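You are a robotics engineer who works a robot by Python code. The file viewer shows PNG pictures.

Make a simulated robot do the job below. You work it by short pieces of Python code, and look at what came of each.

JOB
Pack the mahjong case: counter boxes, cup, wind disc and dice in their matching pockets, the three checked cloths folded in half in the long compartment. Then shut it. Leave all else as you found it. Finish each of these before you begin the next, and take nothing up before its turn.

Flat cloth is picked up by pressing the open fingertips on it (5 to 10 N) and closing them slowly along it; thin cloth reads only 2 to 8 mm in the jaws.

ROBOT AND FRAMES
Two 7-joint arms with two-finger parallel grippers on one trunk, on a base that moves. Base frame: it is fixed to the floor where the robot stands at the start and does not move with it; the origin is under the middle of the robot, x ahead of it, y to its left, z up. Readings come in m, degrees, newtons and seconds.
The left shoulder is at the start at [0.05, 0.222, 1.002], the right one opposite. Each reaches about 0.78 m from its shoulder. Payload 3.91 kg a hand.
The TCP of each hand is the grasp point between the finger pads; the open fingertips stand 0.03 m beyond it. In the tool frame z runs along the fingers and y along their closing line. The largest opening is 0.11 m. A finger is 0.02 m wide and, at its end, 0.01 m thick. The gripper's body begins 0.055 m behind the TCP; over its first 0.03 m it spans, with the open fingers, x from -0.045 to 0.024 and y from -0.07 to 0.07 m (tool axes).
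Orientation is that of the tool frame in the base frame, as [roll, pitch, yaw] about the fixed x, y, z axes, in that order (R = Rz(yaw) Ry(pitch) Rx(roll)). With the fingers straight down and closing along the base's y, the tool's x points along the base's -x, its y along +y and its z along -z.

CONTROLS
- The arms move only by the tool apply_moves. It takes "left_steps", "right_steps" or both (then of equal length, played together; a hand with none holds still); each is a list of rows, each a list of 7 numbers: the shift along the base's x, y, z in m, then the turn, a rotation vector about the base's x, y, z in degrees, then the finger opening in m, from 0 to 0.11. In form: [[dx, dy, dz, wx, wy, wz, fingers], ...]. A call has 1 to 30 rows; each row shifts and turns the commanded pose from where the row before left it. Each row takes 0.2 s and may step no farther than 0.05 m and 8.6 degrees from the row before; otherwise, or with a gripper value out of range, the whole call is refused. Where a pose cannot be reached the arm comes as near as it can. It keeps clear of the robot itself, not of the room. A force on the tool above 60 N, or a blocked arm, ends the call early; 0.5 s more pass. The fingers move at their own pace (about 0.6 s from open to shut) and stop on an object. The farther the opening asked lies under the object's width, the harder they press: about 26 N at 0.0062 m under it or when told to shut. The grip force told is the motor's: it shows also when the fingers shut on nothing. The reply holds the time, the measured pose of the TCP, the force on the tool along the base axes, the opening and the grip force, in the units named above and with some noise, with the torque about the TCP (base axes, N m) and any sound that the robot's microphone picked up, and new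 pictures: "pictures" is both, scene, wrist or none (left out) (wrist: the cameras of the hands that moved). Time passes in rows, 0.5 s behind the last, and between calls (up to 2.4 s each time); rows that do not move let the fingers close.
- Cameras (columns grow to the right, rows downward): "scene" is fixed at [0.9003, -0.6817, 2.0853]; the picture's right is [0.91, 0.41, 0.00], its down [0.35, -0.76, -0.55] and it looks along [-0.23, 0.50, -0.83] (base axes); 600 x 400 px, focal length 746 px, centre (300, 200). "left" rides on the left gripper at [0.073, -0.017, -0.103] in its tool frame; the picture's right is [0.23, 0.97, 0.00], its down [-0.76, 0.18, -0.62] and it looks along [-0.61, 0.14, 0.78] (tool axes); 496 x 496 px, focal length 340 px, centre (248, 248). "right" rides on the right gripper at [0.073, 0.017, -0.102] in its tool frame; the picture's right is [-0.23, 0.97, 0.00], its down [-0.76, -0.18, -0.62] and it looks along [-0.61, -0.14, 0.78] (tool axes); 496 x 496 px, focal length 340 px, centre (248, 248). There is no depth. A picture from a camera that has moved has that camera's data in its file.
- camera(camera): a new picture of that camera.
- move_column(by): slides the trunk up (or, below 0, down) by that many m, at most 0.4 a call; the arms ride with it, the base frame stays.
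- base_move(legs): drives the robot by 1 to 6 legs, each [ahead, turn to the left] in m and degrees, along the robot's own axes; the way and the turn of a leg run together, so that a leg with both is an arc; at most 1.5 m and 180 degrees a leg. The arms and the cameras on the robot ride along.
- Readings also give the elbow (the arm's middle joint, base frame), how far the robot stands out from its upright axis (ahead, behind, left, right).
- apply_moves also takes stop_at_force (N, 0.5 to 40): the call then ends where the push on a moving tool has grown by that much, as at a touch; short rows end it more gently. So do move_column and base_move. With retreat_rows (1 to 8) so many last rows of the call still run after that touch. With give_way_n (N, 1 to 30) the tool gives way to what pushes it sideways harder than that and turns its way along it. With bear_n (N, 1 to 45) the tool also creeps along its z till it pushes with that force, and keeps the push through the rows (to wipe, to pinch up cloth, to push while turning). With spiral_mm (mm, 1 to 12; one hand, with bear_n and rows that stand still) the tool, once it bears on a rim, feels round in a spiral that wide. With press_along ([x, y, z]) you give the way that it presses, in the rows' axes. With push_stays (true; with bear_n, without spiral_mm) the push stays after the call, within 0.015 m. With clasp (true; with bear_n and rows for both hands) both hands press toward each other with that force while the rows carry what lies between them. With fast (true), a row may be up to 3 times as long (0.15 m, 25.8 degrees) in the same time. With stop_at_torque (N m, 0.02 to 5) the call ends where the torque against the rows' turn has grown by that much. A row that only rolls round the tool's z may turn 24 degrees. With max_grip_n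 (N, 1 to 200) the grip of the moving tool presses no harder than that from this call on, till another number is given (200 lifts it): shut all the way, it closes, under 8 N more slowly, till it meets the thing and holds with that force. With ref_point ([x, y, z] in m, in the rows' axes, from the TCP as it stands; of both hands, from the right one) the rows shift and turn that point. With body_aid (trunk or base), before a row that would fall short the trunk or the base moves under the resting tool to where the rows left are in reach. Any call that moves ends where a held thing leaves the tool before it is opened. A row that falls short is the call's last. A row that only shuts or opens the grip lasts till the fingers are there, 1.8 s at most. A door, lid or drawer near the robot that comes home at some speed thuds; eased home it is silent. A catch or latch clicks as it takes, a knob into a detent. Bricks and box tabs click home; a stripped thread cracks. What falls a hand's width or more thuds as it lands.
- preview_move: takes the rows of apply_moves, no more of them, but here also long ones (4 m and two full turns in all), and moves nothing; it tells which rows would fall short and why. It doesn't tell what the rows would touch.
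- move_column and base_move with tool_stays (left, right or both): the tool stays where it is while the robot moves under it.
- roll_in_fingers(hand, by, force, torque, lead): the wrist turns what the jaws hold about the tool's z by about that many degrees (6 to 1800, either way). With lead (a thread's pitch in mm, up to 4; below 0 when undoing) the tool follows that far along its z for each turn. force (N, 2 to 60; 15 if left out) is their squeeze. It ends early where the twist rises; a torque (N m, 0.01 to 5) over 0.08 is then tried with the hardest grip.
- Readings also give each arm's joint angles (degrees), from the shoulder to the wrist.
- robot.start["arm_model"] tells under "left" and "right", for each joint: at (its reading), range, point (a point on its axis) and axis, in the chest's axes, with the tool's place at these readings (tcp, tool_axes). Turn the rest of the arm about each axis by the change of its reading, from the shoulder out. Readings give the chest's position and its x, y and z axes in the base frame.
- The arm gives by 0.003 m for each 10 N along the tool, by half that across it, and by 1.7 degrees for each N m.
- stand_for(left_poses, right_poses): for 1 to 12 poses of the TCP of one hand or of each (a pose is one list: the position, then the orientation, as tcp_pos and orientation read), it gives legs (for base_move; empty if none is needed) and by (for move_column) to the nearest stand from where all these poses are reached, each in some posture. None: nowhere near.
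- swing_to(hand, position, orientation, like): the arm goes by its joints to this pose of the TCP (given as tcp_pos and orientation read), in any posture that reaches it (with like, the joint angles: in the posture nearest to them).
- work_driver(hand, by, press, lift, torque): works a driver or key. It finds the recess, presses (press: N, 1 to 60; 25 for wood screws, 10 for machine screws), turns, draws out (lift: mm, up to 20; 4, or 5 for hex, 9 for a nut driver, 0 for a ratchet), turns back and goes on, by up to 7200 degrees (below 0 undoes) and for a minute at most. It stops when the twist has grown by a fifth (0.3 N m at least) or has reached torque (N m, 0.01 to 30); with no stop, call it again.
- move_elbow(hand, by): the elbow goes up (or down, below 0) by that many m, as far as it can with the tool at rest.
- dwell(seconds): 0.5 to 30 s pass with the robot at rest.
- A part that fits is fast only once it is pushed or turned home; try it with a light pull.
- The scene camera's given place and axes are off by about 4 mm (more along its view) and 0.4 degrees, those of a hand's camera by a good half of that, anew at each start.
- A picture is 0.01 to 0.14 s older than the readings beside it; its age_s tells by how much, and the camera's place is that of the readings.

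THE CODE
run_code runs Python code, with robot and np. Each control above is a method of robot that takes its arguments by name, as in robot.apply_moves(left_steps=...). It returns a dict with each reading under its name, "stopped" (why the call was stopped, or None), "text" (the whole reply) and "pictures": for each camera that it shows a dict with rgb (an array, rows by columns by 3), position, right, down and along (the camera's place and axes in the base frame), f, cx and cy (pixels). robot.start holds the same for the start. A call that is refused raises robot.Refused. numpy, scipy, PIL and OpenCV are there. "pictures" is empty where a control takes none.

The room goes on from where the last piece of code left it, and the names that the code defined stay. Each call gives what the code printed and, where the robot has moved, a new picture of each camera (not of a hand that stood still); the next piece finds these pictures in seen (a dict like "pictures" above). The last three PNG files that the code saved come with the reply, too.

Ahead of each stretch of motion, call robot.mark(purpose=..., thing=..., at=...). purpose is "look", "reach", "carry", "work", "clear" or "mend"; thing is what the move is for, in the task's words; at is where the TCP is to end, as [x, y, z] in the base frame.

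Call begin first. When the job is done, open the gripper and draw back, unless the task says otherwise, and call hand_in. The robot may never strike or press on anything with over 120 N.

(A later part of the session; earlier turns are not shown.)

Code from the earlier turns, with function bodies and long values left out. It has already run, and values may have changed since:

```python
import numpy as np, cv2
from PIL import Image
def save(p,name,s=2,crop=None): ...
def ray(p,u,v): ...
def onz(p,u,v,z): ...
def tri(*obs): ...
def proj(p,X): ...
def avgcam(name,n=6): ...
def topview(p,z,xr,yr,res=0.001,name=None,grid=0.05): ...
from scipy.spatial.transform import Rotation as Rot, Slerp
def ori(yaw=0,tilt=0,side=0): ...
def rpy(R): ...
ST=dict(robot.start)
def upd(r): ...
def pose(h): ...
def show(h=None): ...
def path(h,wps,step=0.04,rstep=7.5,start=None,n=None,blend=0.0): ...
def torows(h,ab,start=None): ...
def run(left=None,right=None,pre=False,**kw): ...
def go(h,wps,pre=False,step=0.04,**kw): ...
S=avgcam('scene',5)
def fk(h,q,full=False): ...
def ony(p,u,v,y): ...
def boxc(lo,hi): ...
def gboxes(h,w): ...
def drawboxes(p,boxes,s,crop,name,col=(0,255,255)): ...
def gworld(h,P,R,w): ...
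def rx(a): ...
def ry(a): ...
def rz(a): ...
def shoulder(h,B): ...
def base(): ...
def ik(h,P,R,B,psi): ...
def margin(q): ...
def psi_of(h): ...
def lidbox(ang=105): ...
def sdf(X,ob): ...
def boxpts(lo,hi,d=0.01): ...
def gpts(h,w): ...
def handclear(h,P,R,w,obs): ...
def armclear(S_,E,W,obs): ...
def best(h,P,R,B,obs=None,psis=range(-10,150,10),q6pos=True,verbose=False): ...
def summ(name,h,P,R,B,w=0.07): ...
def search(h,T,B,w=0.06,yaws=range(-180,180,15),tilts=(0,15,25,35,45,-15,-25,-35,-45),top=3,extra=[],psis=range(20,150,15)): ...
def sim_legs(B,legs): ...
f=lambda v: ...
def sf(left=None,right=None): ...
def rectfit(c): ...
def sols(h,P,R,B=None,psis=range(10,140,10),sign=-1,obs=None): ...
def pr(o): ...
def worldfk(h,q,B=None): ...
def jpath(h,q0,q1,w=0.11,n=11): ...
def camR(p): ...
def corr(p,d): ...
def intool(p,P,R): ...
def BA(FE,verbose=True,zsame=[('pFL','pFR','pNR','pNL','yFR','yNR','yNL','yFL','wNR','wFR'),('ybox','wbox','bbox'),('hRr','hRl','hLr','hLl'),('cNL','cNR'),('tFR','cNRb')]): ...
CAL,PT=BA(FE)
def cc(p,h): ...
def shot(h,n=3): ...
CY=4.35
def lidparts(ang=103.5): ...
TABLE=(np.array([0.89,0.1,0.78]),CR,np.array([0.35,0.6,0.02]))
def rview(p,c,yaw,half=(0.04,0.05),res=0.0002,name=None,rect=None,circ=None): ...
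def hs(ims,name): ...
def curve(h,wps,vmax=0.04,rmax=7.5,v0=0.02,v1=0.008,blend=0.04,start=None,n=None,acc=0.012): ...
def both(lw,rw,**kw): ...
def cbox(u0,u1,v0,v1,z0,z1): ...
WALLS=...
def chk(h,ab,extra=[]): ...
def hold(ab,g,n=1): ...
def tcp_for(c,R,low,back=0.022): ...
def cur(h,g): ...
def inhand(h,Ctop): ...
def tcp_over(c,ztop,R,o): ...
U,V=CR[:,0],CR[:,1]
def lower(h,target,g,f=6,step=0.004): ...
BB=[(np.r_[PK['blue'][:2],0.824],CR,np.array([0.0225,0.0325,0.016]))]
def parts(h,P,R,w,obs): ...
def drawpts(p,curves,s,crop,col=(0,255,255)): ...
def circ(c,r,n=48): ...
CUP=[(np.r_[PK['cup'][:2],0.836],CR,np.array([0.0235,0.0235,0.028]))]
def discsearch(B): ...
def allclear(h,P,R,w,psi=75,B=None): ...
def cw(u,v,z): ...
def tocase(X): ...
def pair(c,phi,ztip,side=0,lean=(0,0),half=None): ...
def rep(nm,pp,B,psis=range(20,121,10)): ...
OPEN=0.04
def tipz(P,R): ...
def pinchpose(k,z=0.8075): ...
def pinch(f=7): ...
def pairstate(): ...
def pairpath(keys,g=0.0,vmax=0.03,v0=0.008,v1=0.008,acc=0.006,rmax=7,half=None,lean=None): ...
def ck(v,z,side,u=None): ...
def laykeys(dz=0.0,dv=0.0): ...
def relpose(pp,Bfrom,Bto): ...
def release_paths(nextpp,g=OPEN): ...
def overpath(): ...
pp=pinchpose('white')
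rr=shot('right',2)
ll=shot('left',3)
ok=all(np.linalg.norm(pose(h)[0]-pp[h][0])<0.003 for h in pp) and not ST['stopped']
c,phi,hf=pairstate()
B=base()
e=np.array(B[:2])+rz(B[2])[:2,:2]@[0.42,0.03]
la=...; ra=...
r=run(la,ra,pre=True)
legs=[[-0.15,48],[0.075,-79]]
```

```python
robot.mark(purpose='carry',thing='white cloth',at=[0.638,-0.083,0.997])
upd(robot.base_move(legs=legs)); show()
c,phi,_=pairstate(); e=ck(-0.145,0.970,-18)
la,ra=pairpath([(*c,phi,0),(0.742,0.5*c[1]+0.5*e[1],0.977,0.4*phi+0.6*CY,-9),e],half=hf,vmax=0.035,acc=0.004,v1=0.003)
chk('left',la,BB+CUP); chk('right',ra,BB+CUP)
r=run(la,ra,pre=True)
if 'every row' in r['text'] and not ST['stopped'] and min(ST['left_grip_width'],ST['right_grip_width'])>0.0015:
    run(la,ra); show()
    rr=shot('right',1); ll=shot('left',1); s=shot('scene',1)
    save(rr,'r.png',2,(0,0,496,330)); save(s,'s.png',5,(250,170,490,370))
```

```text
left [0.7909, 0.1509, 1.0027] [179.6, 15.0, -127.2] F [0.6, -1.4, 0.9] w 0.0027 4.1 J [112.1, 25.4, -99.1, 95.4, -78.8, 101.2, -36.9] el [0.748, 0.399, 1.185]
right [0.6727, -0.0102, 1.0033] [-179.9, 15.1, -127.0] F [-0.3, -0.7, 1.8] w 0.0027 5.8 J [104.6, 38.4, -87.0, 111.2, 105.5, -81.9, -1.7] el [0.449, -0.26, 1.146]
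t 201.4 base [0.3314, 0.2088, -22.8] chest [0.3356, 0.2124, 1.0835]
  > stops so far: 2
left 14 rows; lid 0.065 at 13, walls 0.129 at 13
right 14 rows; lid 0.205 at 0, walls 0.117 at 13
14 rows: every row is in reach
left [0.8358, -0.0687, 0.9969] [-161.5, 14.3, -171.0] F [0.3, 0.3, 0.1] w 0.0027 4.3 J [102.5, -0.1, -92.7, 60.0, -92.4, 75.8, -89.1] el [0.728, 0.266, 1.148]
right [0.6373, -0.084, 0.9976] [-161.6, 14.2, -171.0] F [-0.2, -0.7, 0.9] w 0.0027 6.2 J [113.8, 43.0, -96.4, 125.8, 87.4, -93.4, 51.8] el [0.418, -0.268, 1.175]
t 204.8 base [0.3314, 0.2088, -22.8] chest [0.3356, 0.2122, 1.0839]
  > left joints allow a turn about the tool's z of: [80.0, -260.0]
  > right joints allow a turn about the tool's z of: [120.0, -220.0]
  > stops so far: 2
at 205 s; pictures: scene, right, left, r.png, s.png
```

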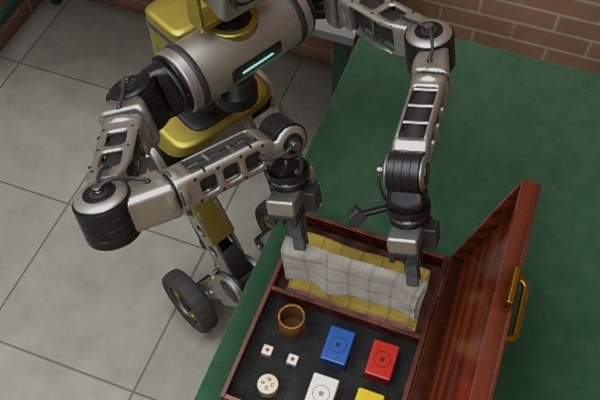

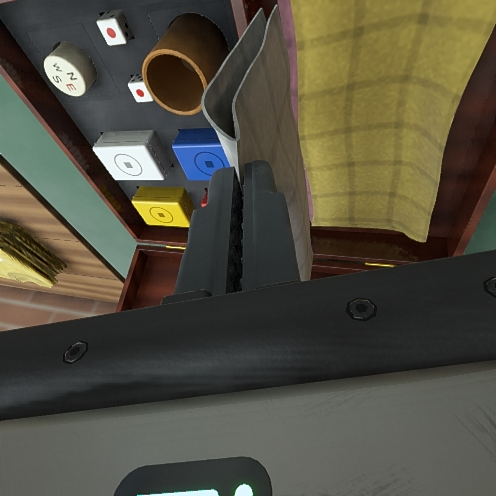

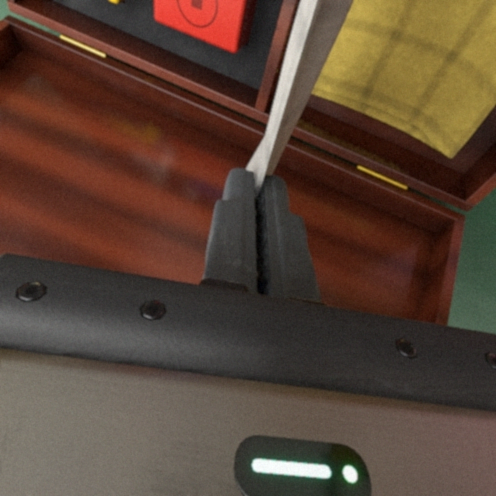

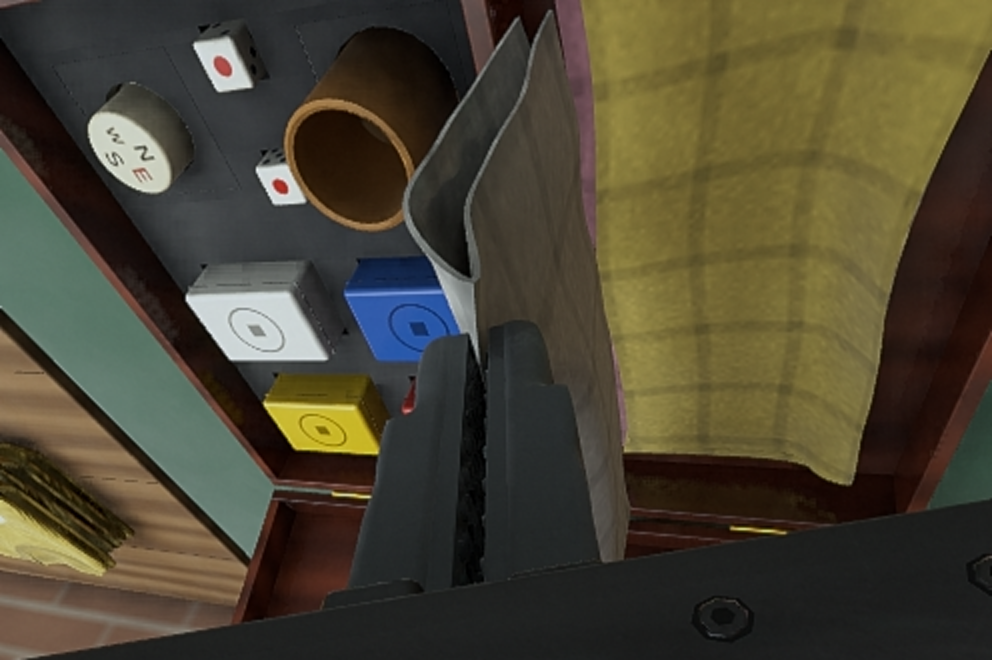

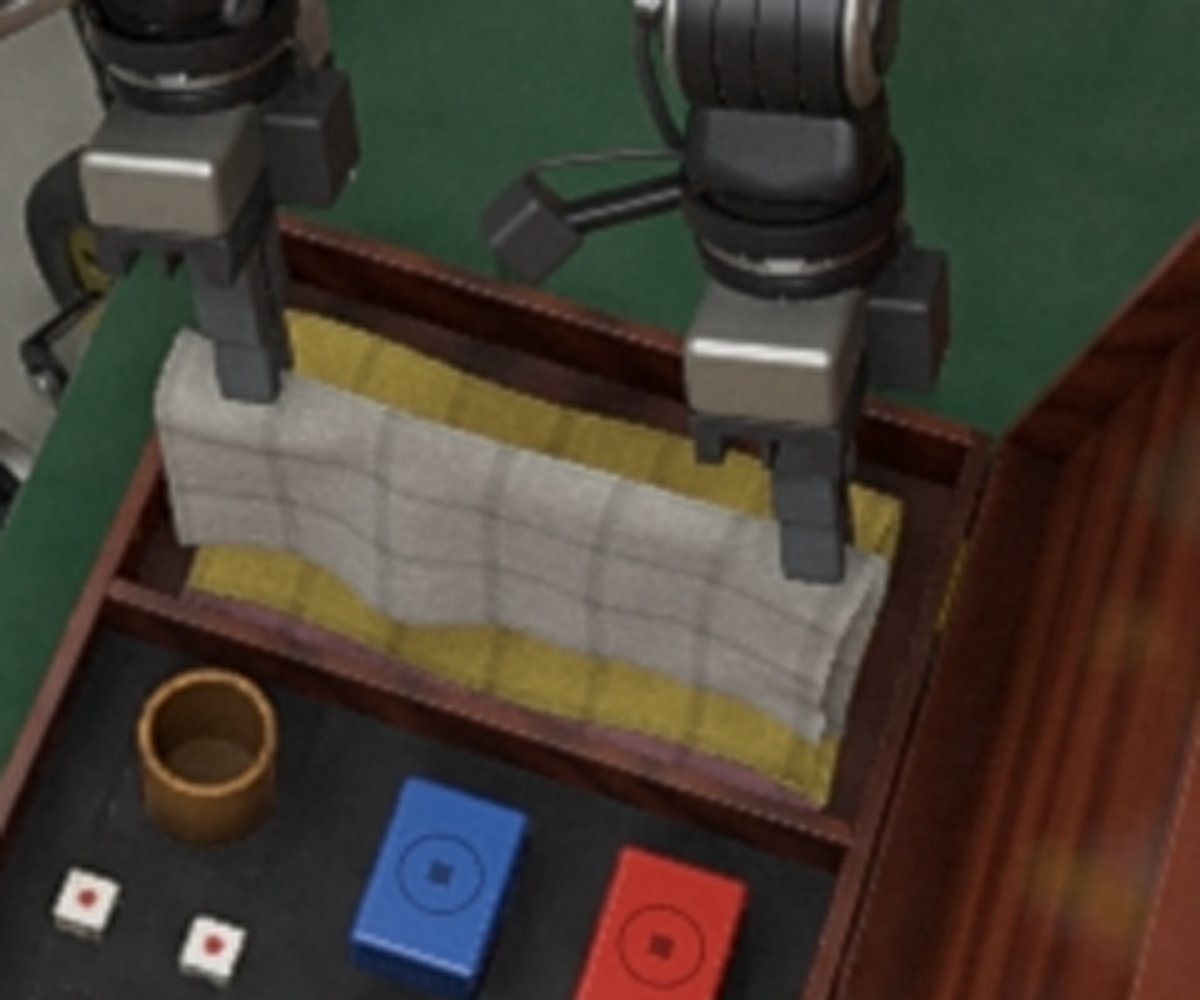

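```python
n=tri((s,250+181/5,170+544/5),(rr,520/2,16/2)); print(tocase(n[0]),n[1])
for u,v in [(300,553),(400,624),(500,625),(600,657),(820,742)]: print(tocase(onz(s,250+u/5,170+v/5,n[0][2])))
print('yellow fold far corner',tocase(tri((s,250+903/5,170+498/5),(rr,852/2,485/2),(ll,451,158))[0]))
print('yellow free far corner',tocase(tri((s,250+826/5,170+806/5),(ll,312,91))[0]))
```

```text
[ 0.0276 -0.1597  0.8594] [0.0001, 0.0001]
[ 0.0701 -0.148   0.8594]
[ 0.1139 -0.1627  0.8594]
[ 0.1482 -0.1505  0.8594]
[ 0.1861 -0.1503  0.8594]
[ 0.2696 -0.1552  0.8594]
yellow fold far corner [ 0.2728 -0.0341  0.8313]
yellow free far corner [ 0.2798 -0.1505  0.8027]
at 205 s; pictures: none, as the robot has not moved
```

```python
c,phi,_=pairstate(); UC=0.1535
k2=[(*c,phi,-18)]+laykeys(0.008,0.005); k2[-2]=ck(-0.067,0.856,-37); k2[-1]=ck(-0.050,0.842,-42)
lb,rb=pairpath(k2,half=hf,vmax=0.014,acc=0.003,v0=0.005,v1=0.005)
chk('left',lb+hold(lb,0.014),BB+CUP); chk('right',rb+hold(rb,0.014),BB+CUP)
r=run(lb,rb,pre=True)
if 'every row' in r['text']:
    robot.mark(purpose='work',thing='white cloth',at=list(rb[-1][0]))
    run(lb,rb); show()
    rr=shot('right',2); ll=shot('left',2); s=shot('scene',3)
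    save(ll,'l.png',2,(0,0,496,330)); save(s,'s.png',5,(250,170,490,370))
```

```text
left 16 rows; lid 0.036 at 13, walls 0.007 at 15
right 16 rows; lid 0.231 at 14, walls 0.007 at 15
15 rows: every row is in reach
left [0.829, 0.0373, 0.864] [-136.9, 11.0, -165.5] F [-0.6, 0.3, -1.2] w 0.0027 4.8 J [85.5, 34.4, -100.2, 102.9, -126.3, 41.8, -61.7] el [0.762, 0.439, 1.06]
right [0.6304, 0.0226, 0.8632] [-137.1, 11.2, -165.6] F [-1.4, -2.4, 1.9] w 0.0027 5.6 J [104.8, -0.6, -118.0, 120.2, 74.2, -100.0, 87.4] el [0.571, -0.105, 1.15]
t 208.7 base [0.3314, 0.2088, -22.8] chest [0.3357, 0.2122, 1.0836]
  > left joints allow a turn about the tool's z of: [180.0, -300.0]
  > right joints allow a turn about the tool's z of: [90.0, -260.0]
  > stops so far: 2
at 209 s; pictures: scene, right, left, l.png, s.png
```

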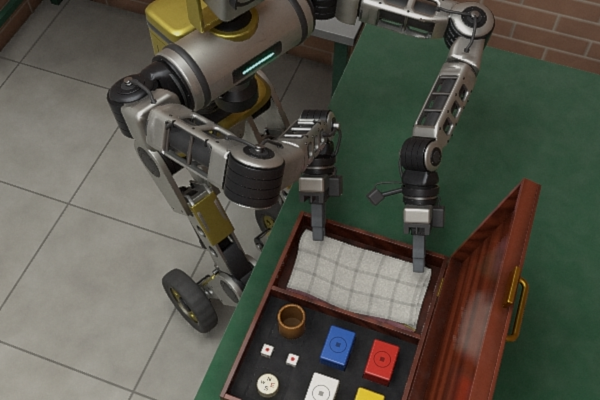

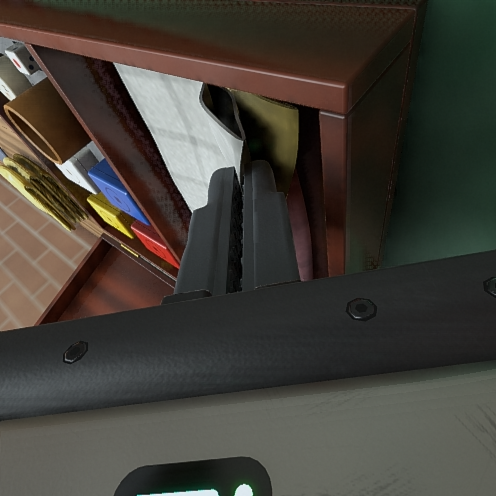

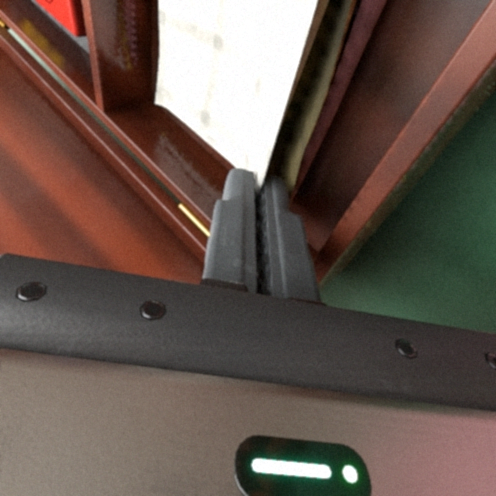

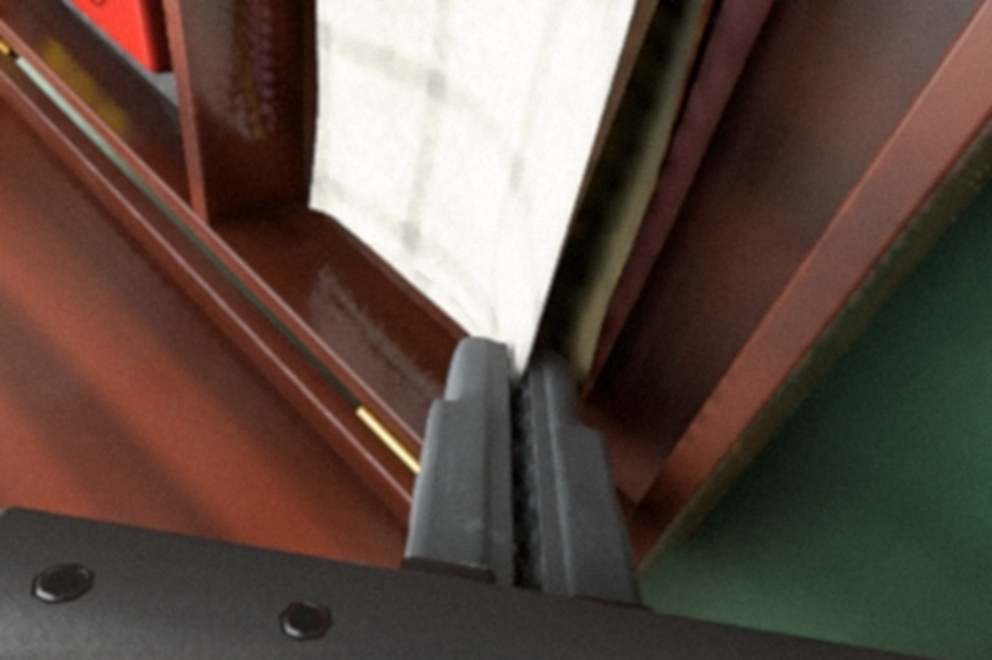

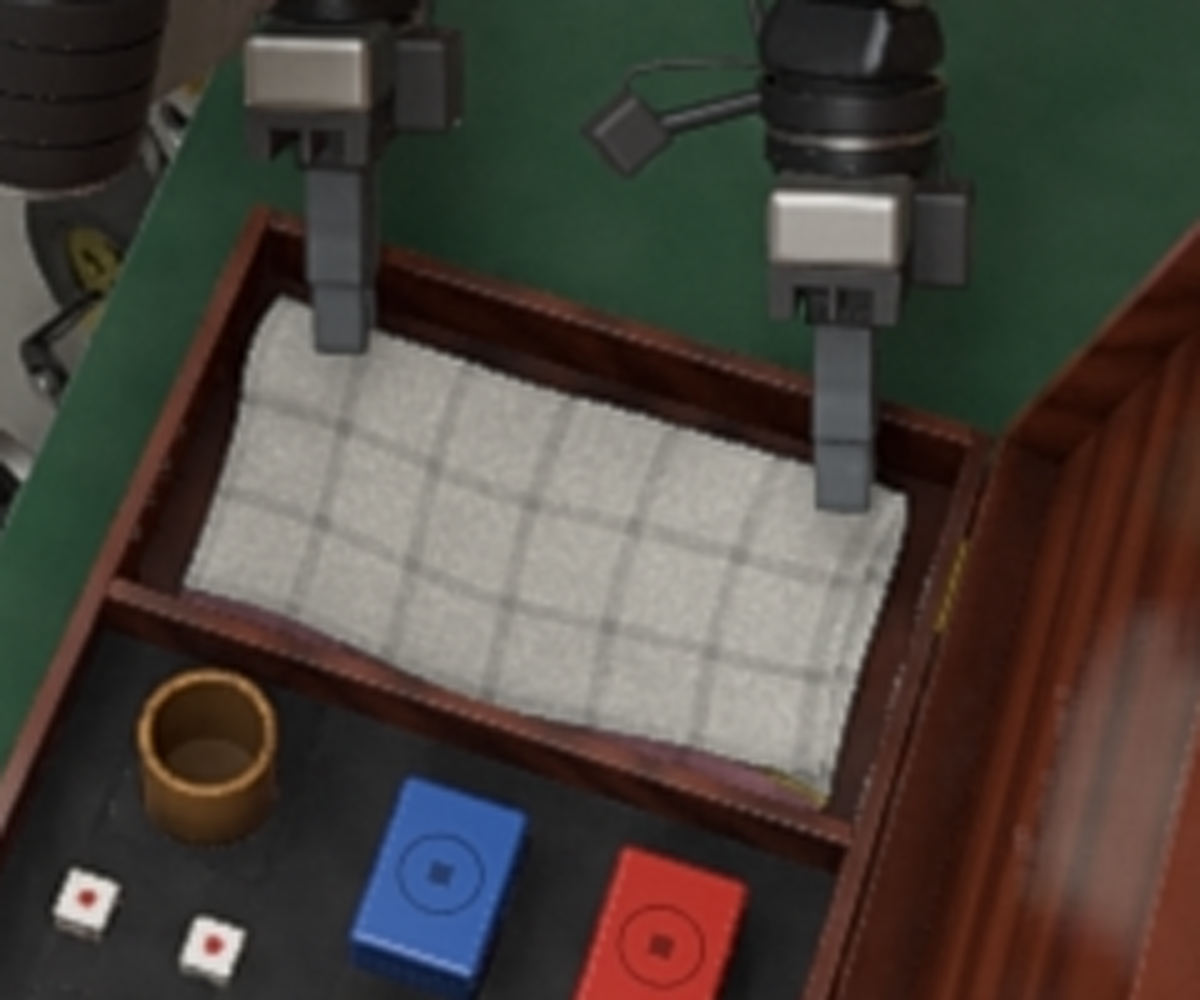

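```python
Z=np.array([0,0,1.]); print([tocase(PT[k]) for k in ('hRr','hLl','lidTL','lidTLo')])
HU,HZ=0.300,0.8445
def er(th): return -np.cos(np.radians(th))*U+np.sin(np.radians(th))*Z
def en(th): return np.sin(np.radians(th))*U+np.cos(np.radians(th))*Z
def lidpt(th,r,v,n): return cw(HU,v,HZ)+r*er(th)+n*en(th)
def edgepose(th,sx=1,beta=0,r=0.255,depth=0.022,back=0.0):
    z=-np.cos(np.radians(beta))*V-np.sin(np.radians(beta))*er(th); x=sx*(np.cos(np.radians(beta))*er(th)-np.sin(np.radians(beta))*V)
    R=np.stack([x,np.cross(z,x),z],1); return lidpt(th,r,-depth,0.0135)-(0.03+back)*z,R
for sx in(1,-1):
  for beta in(0,25):
    print('sx',sx,'beta',beta)
    for th in (103,80,60,40,15):
        P,R=edgepose(th,sx,beta); o=[x for x in sols('left',P,R,sign=1,psis=[40,60,80,100],obs=[TABLE]) if x[3][1]<90]
        print('  ',th,'d %.2f'%np.linalg.norm(P-0.19*R[:,2]-shoulder('left',base())),[(a,b,[int(v) for v in q[4:]]) for a,b,c,q,_ in o])
s0=cc(S,'scene')
def onv(p,u,v,vv):
    o,d=ray(p,u,v); t=(vv-tocase(o)[1])/(d@V); return o+t*d
def tolid(X,th=103.3): D=np.array(X)-cw(HU,0,HZ); return np.array([D@er(th),D@V,D@en(th)])
print('bow',tolid(onv(s0,400+632/5,130+780/5,-0.15)),tolid(onv(s0,400+580/5,130+1040/5,-0.25)),tolid(onv(s0,400+632/5,130+780/5,-0.155)),tolid(onv(s0,400+580/5,130+1040/5,-0.245)))
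print('tab',tolid(onv(s0,400+588/5,130+683/5,-0.17)),tolid(onv(s0,400+547/5,130+862/5,-0.23)))
for P in ([0.53,-0.20,1.0],[0.54,-0.22,0.98]):
    pr(sols('right',P,ori(94.35,0),psis=[50,70,90],obs=[TABLE]))
```

```text
[array([ 0.2986, -0.3517,  0.8468]), array([ 0.2988, -0.0506,  0.8464]), array([ 0.369 , -0.0006,  1.1357]), array([ 0.3954, -0.0024,  1.1325])]
sx 1 beta 0
   103 d 0.49 [(60, 17, [46, 40, -105]), (80, 43, [17, 34, -87]), (100, 68, [-18, 34, -65])]
   80 d 0.39 [(60, 12, [69, 28, -152]), (80, 40, [32, 16, -125]), (100, 74, [-37, 17, -66])]
   60 d 0.32 [(60, 10, [102, 27, 151]), (80, 34, [105, 10, 138]), (100, 57, [-107, 8, -19])]
   40 d 0.27 [(60, 11, [122, 38, 101]), (80, 30, [134, 23, 78])]
   15 d 0.27 [(60, 7, [119, 55, 61]), (80, 27, [120, 39, 48]), (100, 33, [131, 24, 28])]
sx 1 beta 25
   103 d 0.52 [(60, 19, [4, 51, -62]), (80, 43, [-21, 52, -49]), (100, 57, [-44, 58, -38])]
   80 d 0.40 [(60, 15, [-13, 18, -61]), (80, 42, [-57, 27, -28]), (100, 72, [-78, 42, -17])]
   60 d 0.30 [(60, 18, [-146, 16, 56]), (80, 40, [-124, 30, 23]), (100, 44, [-120, 45, 7])]
   40 d 0.22 [(100, 4, [-160, 61, 17])]
   15 d 0.23 [(60, 6, [158, 94, 48]), (80, 12, [152, 86, 31]), (100, 15, [149, 76, 14])]
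sx -1 beta 0
   103 d 0.49 [(60, 17, [46, 40, 75]), (80, 43, [17, 34, 93]), (100, 57, [-18, 34, 115])]
   80 d 0.39 [(60, 12, [69, 28, 28]), (80, 40, [32, 16, 55]), (100, 58, [-37, 17, 114])]
   60 d 0.32 [(60, 10, [102, 27, -29]), (80, 39, [105, 10, -42]), (100, 11, [-107, 8, 161])]
   40 d 0.27 [(60, 11, [122, 38, -79]), (80, 30, [134, 23, -102])]
   15 d 0.27 [(60, 7, [119, 55, -119]), (80, 27, [120, 39, -132]), (100, 20, [131, 24, -152])]
sx -1 beta 25
   103 d 0.52 [(60, 19, [4, 51, 118]), (80, 41, [-21, 52, 131]), (100, 30, [-44, 58, 142])]
   80 d 0.40 [(60, 15, [-13, 18, 119]), (80, 20, [-57, 27, 152]), (100, 9, [-78, 42, 163])]
   60 d 0.30 [(60, 18, [-146, 16, -124]), (80, 15, [-124, 30, -157])]
   40 d 0.22 [(100, 4, [-160, 61, -163])]
   15 d 0.23 [(60, 6, [158, 94, -132]), (80, 12, [152, 86, -149]), (100, 6, [149, 76, -166])]
bow [ 0.2499 -0.15    0.0585] [ 0.2704 -0.25    0.0517] [ 0.2578 -0.155   0.0554] [ 0.2612 -0.245   0.0554]
tab [ 0.3187 -0.17    0.0125] [ 0.3195 -0.23    0.0123]
   50 13 0.327 [-10. 134.  12. 122. 129. -67. -85.] [ 0.26  -0.23   1.289]
   70 29 0.327 [-20. 118.  30. 122. 117. -82. -75.] [ 0.254 -0.278  1.219]
   90 16 0.327 [ 125.   73. -107.  122.  107.  -99.  -68.] [ 0.267 -0.307  1.14 ]
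   90 11 0.327 [-55. 107.  73. 122. 107. -99. -68.] [ 0.267 -0.307  1.14 ]
   50 14 0.327 [-14. 133.  11. 119. 126. -65. -87.] [ 0.273 -0.24   1.279]
   70 30 0.327 [-25. 117.  30. 119. 113. -81. -78.] [ 0.261 -0.284  1.209]
   90 18 0.326 [ 119.   73. -105.  119.  103.  -97.  -72.] [ 0.269 -0.309  1.129]
   90 5 0.326 [-61. 107.  75. 119. 103. -97. -72.] [ 0.269 -0.309  1.129]
at 209 s; pictures: none, as the robot has not moved
```

```python
for r_,beta in((0.21,0),(0.21,-12),(0.18,0)):
    print(r_,beta)
    for th in (103,80,60,40,15):
        P,R=edgepose(th,-1,beta,r_); o=[x for x in sols('left',P,R,sign=1,psis=[60,75,90],obs=[TABLE]) if x[3][1]<90]
        print('  ',th,'d %.2f'%np.linalg.norm(P-0.19*R[:,2]-shoulder('left',base())),'table %.3f'%handclear('left',P,R,0.05,WALLS+[TABLE]),[(a,b,c,[int(v) for v in q[4:]]) for a,b,c,q,_ in o])
RL,BL=0.21,-8
preL=edgepose(103.3,-1,BL,RL,back=0.06); parkR=(np.array([0.555,-0.235,0.965]),ori(94.35,0))
print('sweep',min(handclear('right',*parkR,0.03,lidparts(a)) for a in range(10,104,5)))
ab={}; W={}; S0={}
for h in('left','right'):
    P,R=pose(h); up=-R[:,1]; ax=-R[:,2]; P1=P+0.004*up+0.001*ax
    ab[h]=[(P+0.002*up,R,0.014),(P1,R,0.014),(P1+0.004*ax,R,0.014),(P1+0.014*ax,R,0.014),(P1+0.030*ax+0.001*up,R,0.014)]; S0[h]=ab[h][-1]
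    if h=='left': W[h]=[(P1+0.08*ax+[0,0,0.012],R,0.014),(np.array([0.87,0.15,0.99]),Rot.from_rotvec(0.55*Rot.from_matrix(preL[1]@R.T).as_rotvec()).as_matrix()@R,0.055),(*preL,0.055)]
    else: W[h]=[(P1+0.06*ax+[0,0,0.03],R,0.014),(np.array([0.60,-0.08,0.965]),ori(50,8,-15),0.03),(*parkR,0.03)]
n=max(len(curve(h,W[h],start=S0[h],v0=0.02)) for h in W)
for h in W: ab[h]+=curve(h,W[h],start=S0[h],v0=0.02,n=n)
la,ra=ab['left'],ab['right']; chk('left',la,BB+CUP); chk('right',ra,BB+CUP); r=run(la,ra,pre=True)
```

```text
0.21 0
   103 d 0.48 table 0.148 [(60, 17, 0.204, [50, 40, 67]), (75, 37, 0.204, [29, 34, 79]), (90, 58, 0.204, [3, 31, 96])]
   80 d 0.40 table 0.149 [(60, 13, 0.212, [70, 31, 22]), (75, 33, 0.212, [48, 21, 36]), (90, 58, 0.212, [6, 15, 70])]
   60 d 0.34 table 0.128 [(60, 11, 0.191, [93, 30, -26]), (75, 31, 0.191, [85, 17, -25]), (90, 57, 0.191, [54, 5, -1])]
   40 d 0.30 table 0.097 [(60, 10, 0.148, [109, 37, -70]), (75, 29, 0.148, [110, 24, -79]), (90, 41, 0.148, [123, 12, -99])]
   15 d 0.30 table 0.029 [(60, 9, 0.07, [110, 48, -109]), (75, 25, 0.07, [109, 35, -116]), (90, 46, 0.07, [111, 22, -125])]
0.21 -12
   103 d 0.48 table 0.117 [(60, 19, 0.16, [68, 47, 49]), (75, 38, 0.16, [51, 39, 56]), (90, 59, 0.16, [29, 33, 69])]
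   80 d 0.42 table 0.116 [(60, 15, 0.167, [74, 45, 14]), (75, 35, 0.167, [59, 35, 21]), (90, 58, 0.167, [37, 26, 36])]
   60 d 0.37 table 0.100 [(60, 12, 0.152, [79, 44, -17]), (75, 33, 0.152, [66, 32, -11]), (90, 57, 0.152, [43, 22, 5])]
   40 d 0.34 table 0.077 [(60, 12, 0.118, [82, 43, -49]), (75, 31, 0.118, [70, 31, -44]), (90, 55, 0.118, [49, 20, -28])]
   15 d 0.34 table 0.026 [(60, 11, 0.058, [83, 43, -85]), (75, 29, 0.058, [72, 31, -80]), (90, 51, 0.058, [50, 19, -65])]
0.18 0
   103 d 0.48 table 0.119 [(60, 18, 0.175, [52, 40, 62]), (75, 37, 0.175, [31, 34, 74]), (90, 59, 0.175, [5, 31, 91])]
   80 d 0.41 table 0.119 [(60, 14, 0.182, [69, 33, 20]), (75, 34, 0.182, [48, 23, 32]), (90, 58, 0.182, [11, 17, 62])]
   60 d 0.36 table 0.102 [(60, 11, 0.165, [87, 32, -23]), (75, 32, 0.165, [75, 20, -19]), (90, 57, 0.165, [40, 9, 9])]
   40 d 0.33 table 0.078 [(60, 11, 0.129, [101, 36, -63]), (75, 30, 0.129, [97, 23, -67]), (90, 55, 0.129, [94, 10, -72])]
   15 d 0.32 table 0.023 [(60, 10, 0.062, [103, 45, -102]), (75, 27, 0.062, [100, 32, -106]), (90, 50, 0.062, [96, 19, -110])]
sweep 0.01725772476380483
left 21 rows; lid 0.036 at 0, walls 0.010 at 0
right 21 rows; lid 0.232 at 0, walls 0.009 at 0
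21 rows: every row is in reach
at 209 s; pictures: scene
```

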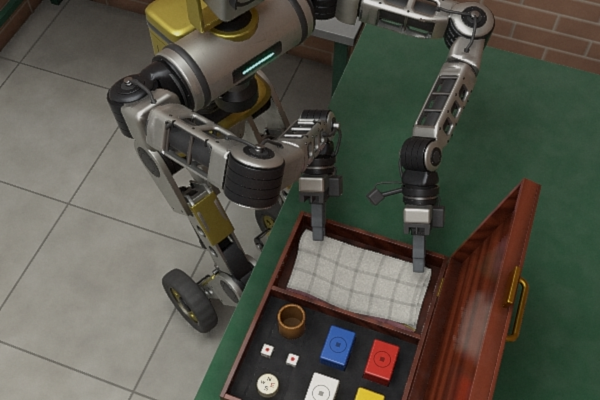

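```python
RL,BL=0.215,-12
preL=edgepose(103.3,-1,BL,RL,back=0.055); parkR=(np.array([0.54,-0.235,0.965]),ori(94.35,0))
print('sweep',min(handclear('right',*parkR,0.03,lidparts(a)) for a in range(10,104,5)))
ab={}; W={}; S0={}
for h in('left','right'):
    P,R=pose(h); up=-R[:,1]; ax=-R[:,2]; P1=P+0.004*up+0.001*ax
    ab[h]=[(P+0.002*up,R,0.014),(P1,R,0.014),(P1+0.004*ax,R,0.014),(P1+0.014*ax,R,0.014),(P1+0.030*ax+0.001*up,R,0.014)]; S0[h]=ab[h][-1]
    if h=='left': W[h]=[(P1+0.08*ax+[0,0,0.012],R,0.014),(np.array([0.87,0.15,0.99]),Rot.from_rotvec(0.55*Rot.from_matrix(preL[1]@R.T).as_rotvec()).as_matrix()@R,0.055),(*preL,0.055)]
    else: W[h]=[(P1+0.06*ax+[0,0,0.03],R,0.014),(np.array([0.60,-0.08,0.965]),ori(50,8,-15),0.03),(*parkR,0.03)]
n=max(len(curve(h,W[h],start=S0[h],v0=0.02)) for h in W)
for h in W: ab[h]+=curve(h,W[h],start=S0[h],v0=0.02,n=n)
la,ra=ab['left'],ab['right']; chk('left',la,BB+CUP); chk('right',ra,BB+CUP); r=run(la,ra,pre=True)
if 'every row' in r['text']:
    robot.mark(purpose='reach',thing='lid',at=list(preL[0]))
    run(la,ra); show()
    rr=shot('right',2); ll=shot('left',3); s=shot('scene',4); save(s,'s.png',5,(220,170,490,400))
    C=[np.array([lidpt(103.3,r_,0,n_) for r_ in np.linspace(0,0.3,31)]) for n_ in (0.0,0.028)]
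    Image.fromarray(drawpts(ll,C,3,(0,0,496,330))).save('l.png')
```

```text
sweep 0.022586007358668784
left 21 rows; lid 0.032 at 20, walls 0.010 at 0
right 21 rows; lid 0.232 at 0, walls 0.009 at 0
21 rows: every row is in reach
left [0.9341, 0.1363, 1.0337] [-49.6, 72.0, -133.9] F [-0.9, -0.9, -2.0] w 0.0555 0.1 J [80.5, 54.5, -92.7, 85.2, -147.4, -36.3, -113.2] el [0.729, 0.5379, 1.052]
right [0.5398, -0.2356, 0.965] [-179.7, 0.1, -85.5] F [-0.3, -0.7, 1.7] w 0.0297 0.2 J [121.8, 75.8, -111.3, 117.4, 101.2, -94.8, -76.6] el [0.26, -0.305, 1.125]
t 213.5 base [0.3314, 0.2088, -22.8] chest [0.3356, 0.2122, 1.0837]
  > left joints allow a turn about the tool's z of: [70.0, -300.0]
  > right joints allow a turn about the tool's z of: [250.0, -90.0]
  > stops so far: 2
at 213 s; pictures: scene, right, left, s.png, l.png
```

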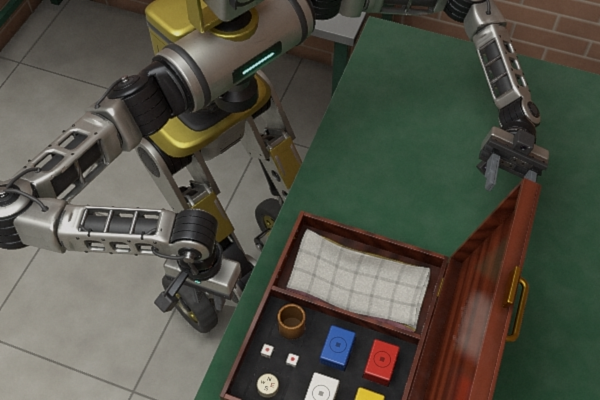

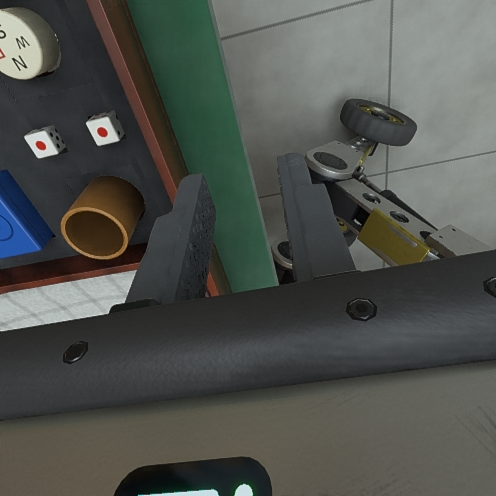

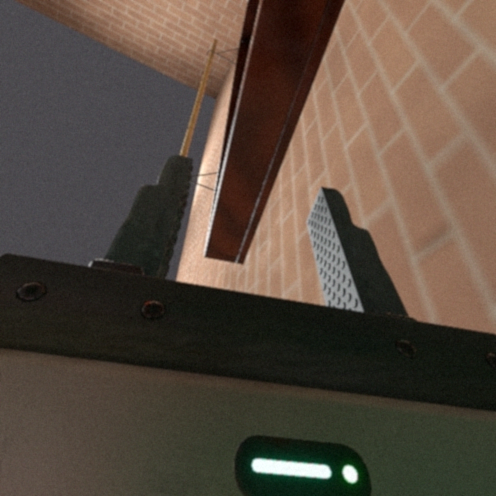

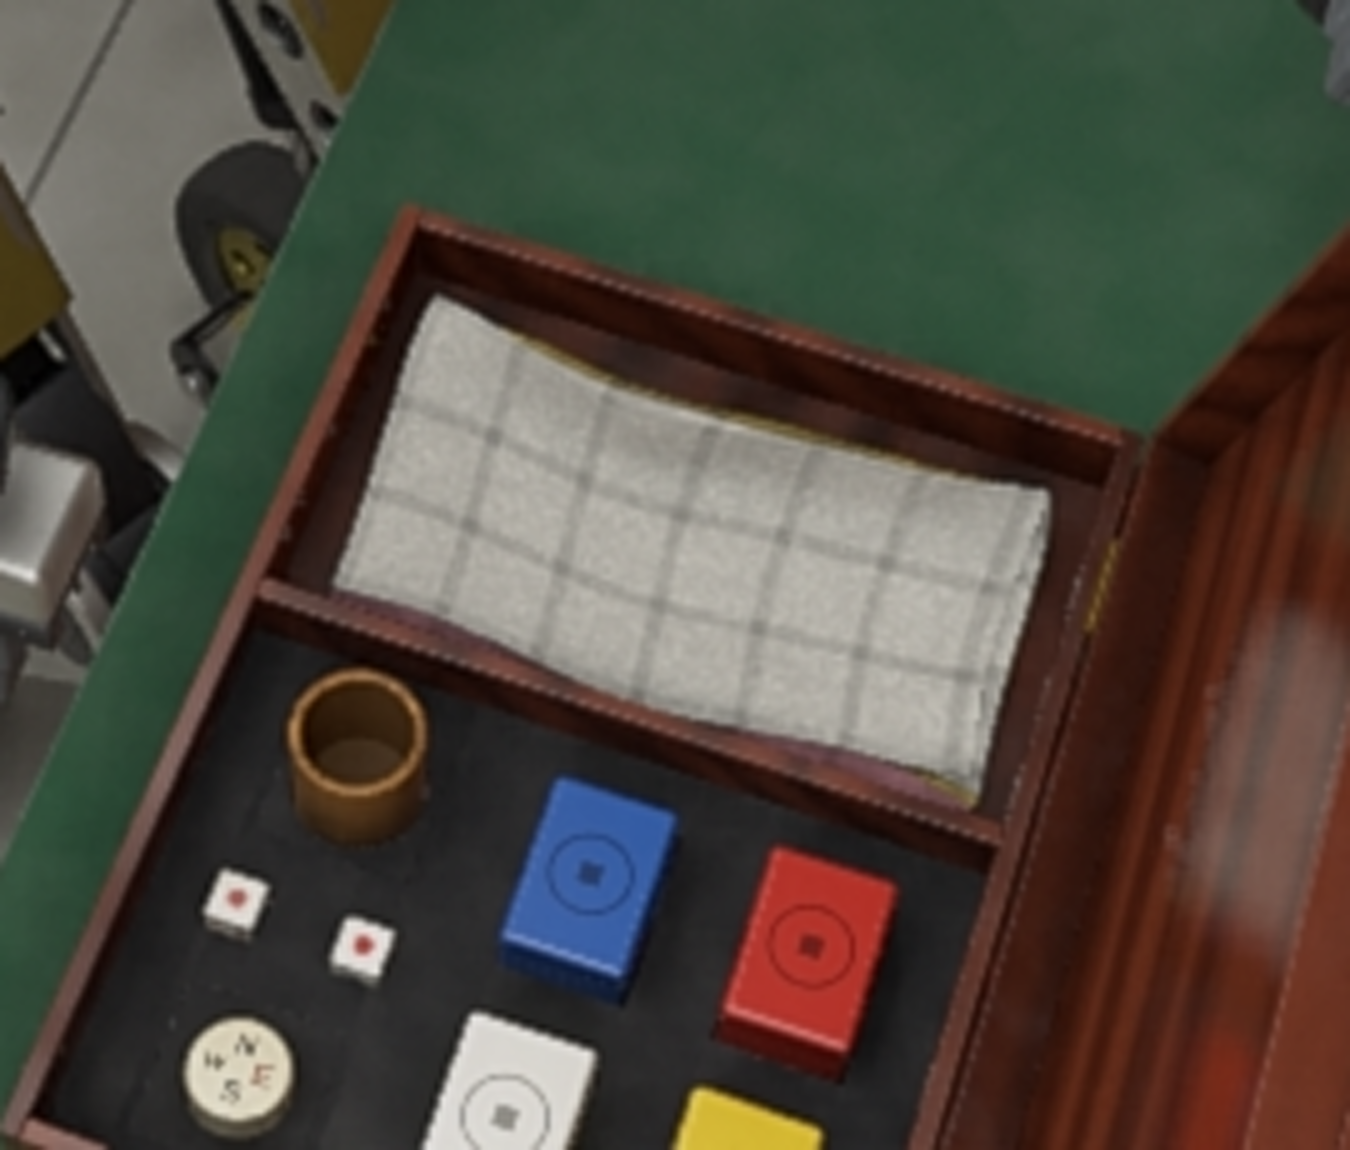

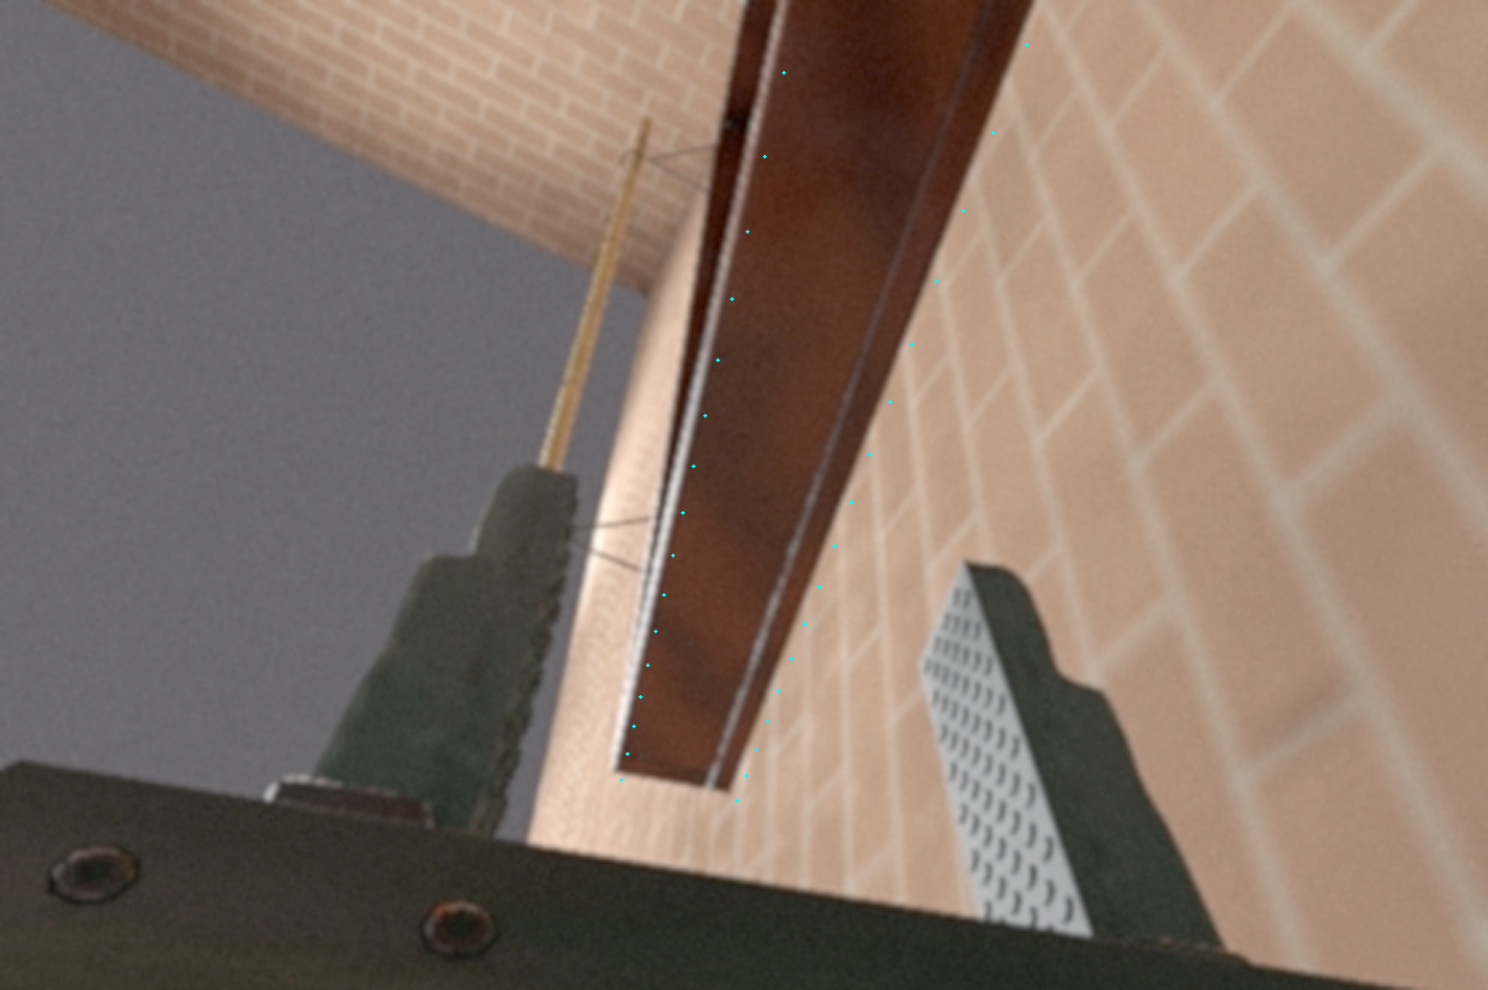

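```python
def edgepose(th,sx=1,beta=0,r=0.255,depth=0.022,back=0.0):
    z=-np.cos(np.radians(beta))*V-np.sin(np.radians(beta))*er(th); x=sx*(np.cos(np.radians(beta))*er(th)-np.sin(np.radians(beta))*V)
    R=np.stack([x,np.cross(z,x),z],1); return lidpt(th,r,-depth,0.012)-(0.03+back)*z,R
for nm,bf in (('const -12',lambda th:-12),('to 0',lambda th:np.interp(th,[20,70,103],[5,0,-12])),('to 15',lambda th:np.interp(th,[20,70,103],[12,12,-12])),('to -30',lambda th:np.interp(th,[20,103],[-30,-12]))):
    arc=[(*edgepose(th,-1,bf(th),RL),0.032) for th in np.linspace(103.3,20,22)]
    print(nm,end=': '); r=run(arc,pre=True)
```

```text
const -12: 22 rows: left hand would fall short: row 16, 17, 18, 19, 20, 21, 22 (row 16: joint 5, 7 at its end (1 is at the shoulder); short by 0.007 m and 2.0 degrees; another posture of the arm reaches the last pose; with body_aid the robot looks for a place from which the rows are in reach)
to 0: 22 rows: left hand would fall short: row 17, 18, 19, 20, 21, 22 (row 17: joint 5, 7 at its end (1 is at the shoulder); short by 0.012 m and 3.0 degrees; another posture of the arm reaches the last pose; with body_aid the robot looks for a place from which the rows are in reach)
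to 15: 22 rows: left hand would fall short: row 17, 18, 19, 20, 21, 22 (row 17: joint 5, 7 at its end (1 is at the shoulder); short by 0.006 m and 1.0 degrees; another posture of the arm reaches the last pose; with body_aid the robot looks for a place from which the rows are in reach)
to -30: 22 rows: left hand would fall short: row 16, 17, 18, 19, 20, 21, 22 (row 16: joint 5, 7 at its end (1 is at the shoulder); short by 0.013 m and 4.0 degrees; another posture of the arm reaches the last pose; with body_aid the robot looks for a place from which the rows are in reach)
at 213 s; pictures: scene
```

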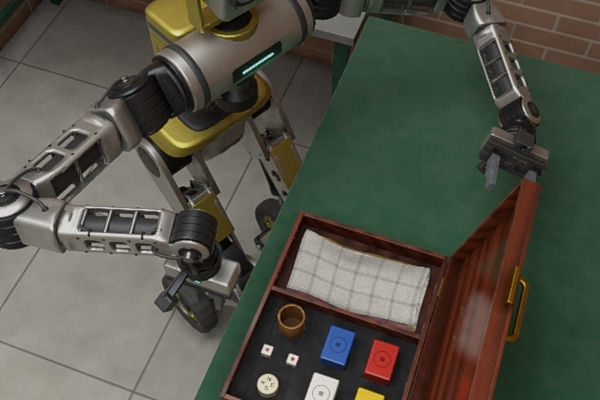

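```python
import inspect
show('left'); show('right')
p=shot('scene',1); save(p,'s.png',2)
p=shot('left',1); save(p,'l.png',2)
p=shot('right',1); save(p,'r.png',2)
```

```text
left [0.9341, 0.1363, 1.0337] [-49.6, 72.0, -133.9] F [-0.9, -0.9, -2.0] w 0.0555 0.1 J [80.5, 54.5, -92.7, 85.2, -147.4, -36.3, -113.2] el [0.729, 0.5379, 1.052]
t 213.5 base [0.3314, 0.2088, -22.8] chest [0.3356, 0.2122, 1.0837]
  > left joints allow a turn about the tool's z of: [70.0, -300.0]
  > right joints allow a turn about the tool's z of: [250.0, -90.0]
  > stops so far: 2
right [0.5398, -0.2356, 0.965] [-179.7, 0.1, -85.5] F [-0.3, -0.7, 1.7] w 0.0297 0.2 J [121.8, 75.8, -111.3, 117.4, 101.2, -94.8, -76.6] el [0.26, -0.305, 1.125]
t 213.5 base [0.3314, 0.2088, -22.8] chest [0.3356, 0.2122, 1.0837]
  > left joints allow a turn about the tool's z of: [70.0, -300.0]
  > right joints allow a turn about the tool's z of: [250.0, -90.0]
  > stops so far: 2
at 213 s; pictures: s.png, l.png, r.png
```

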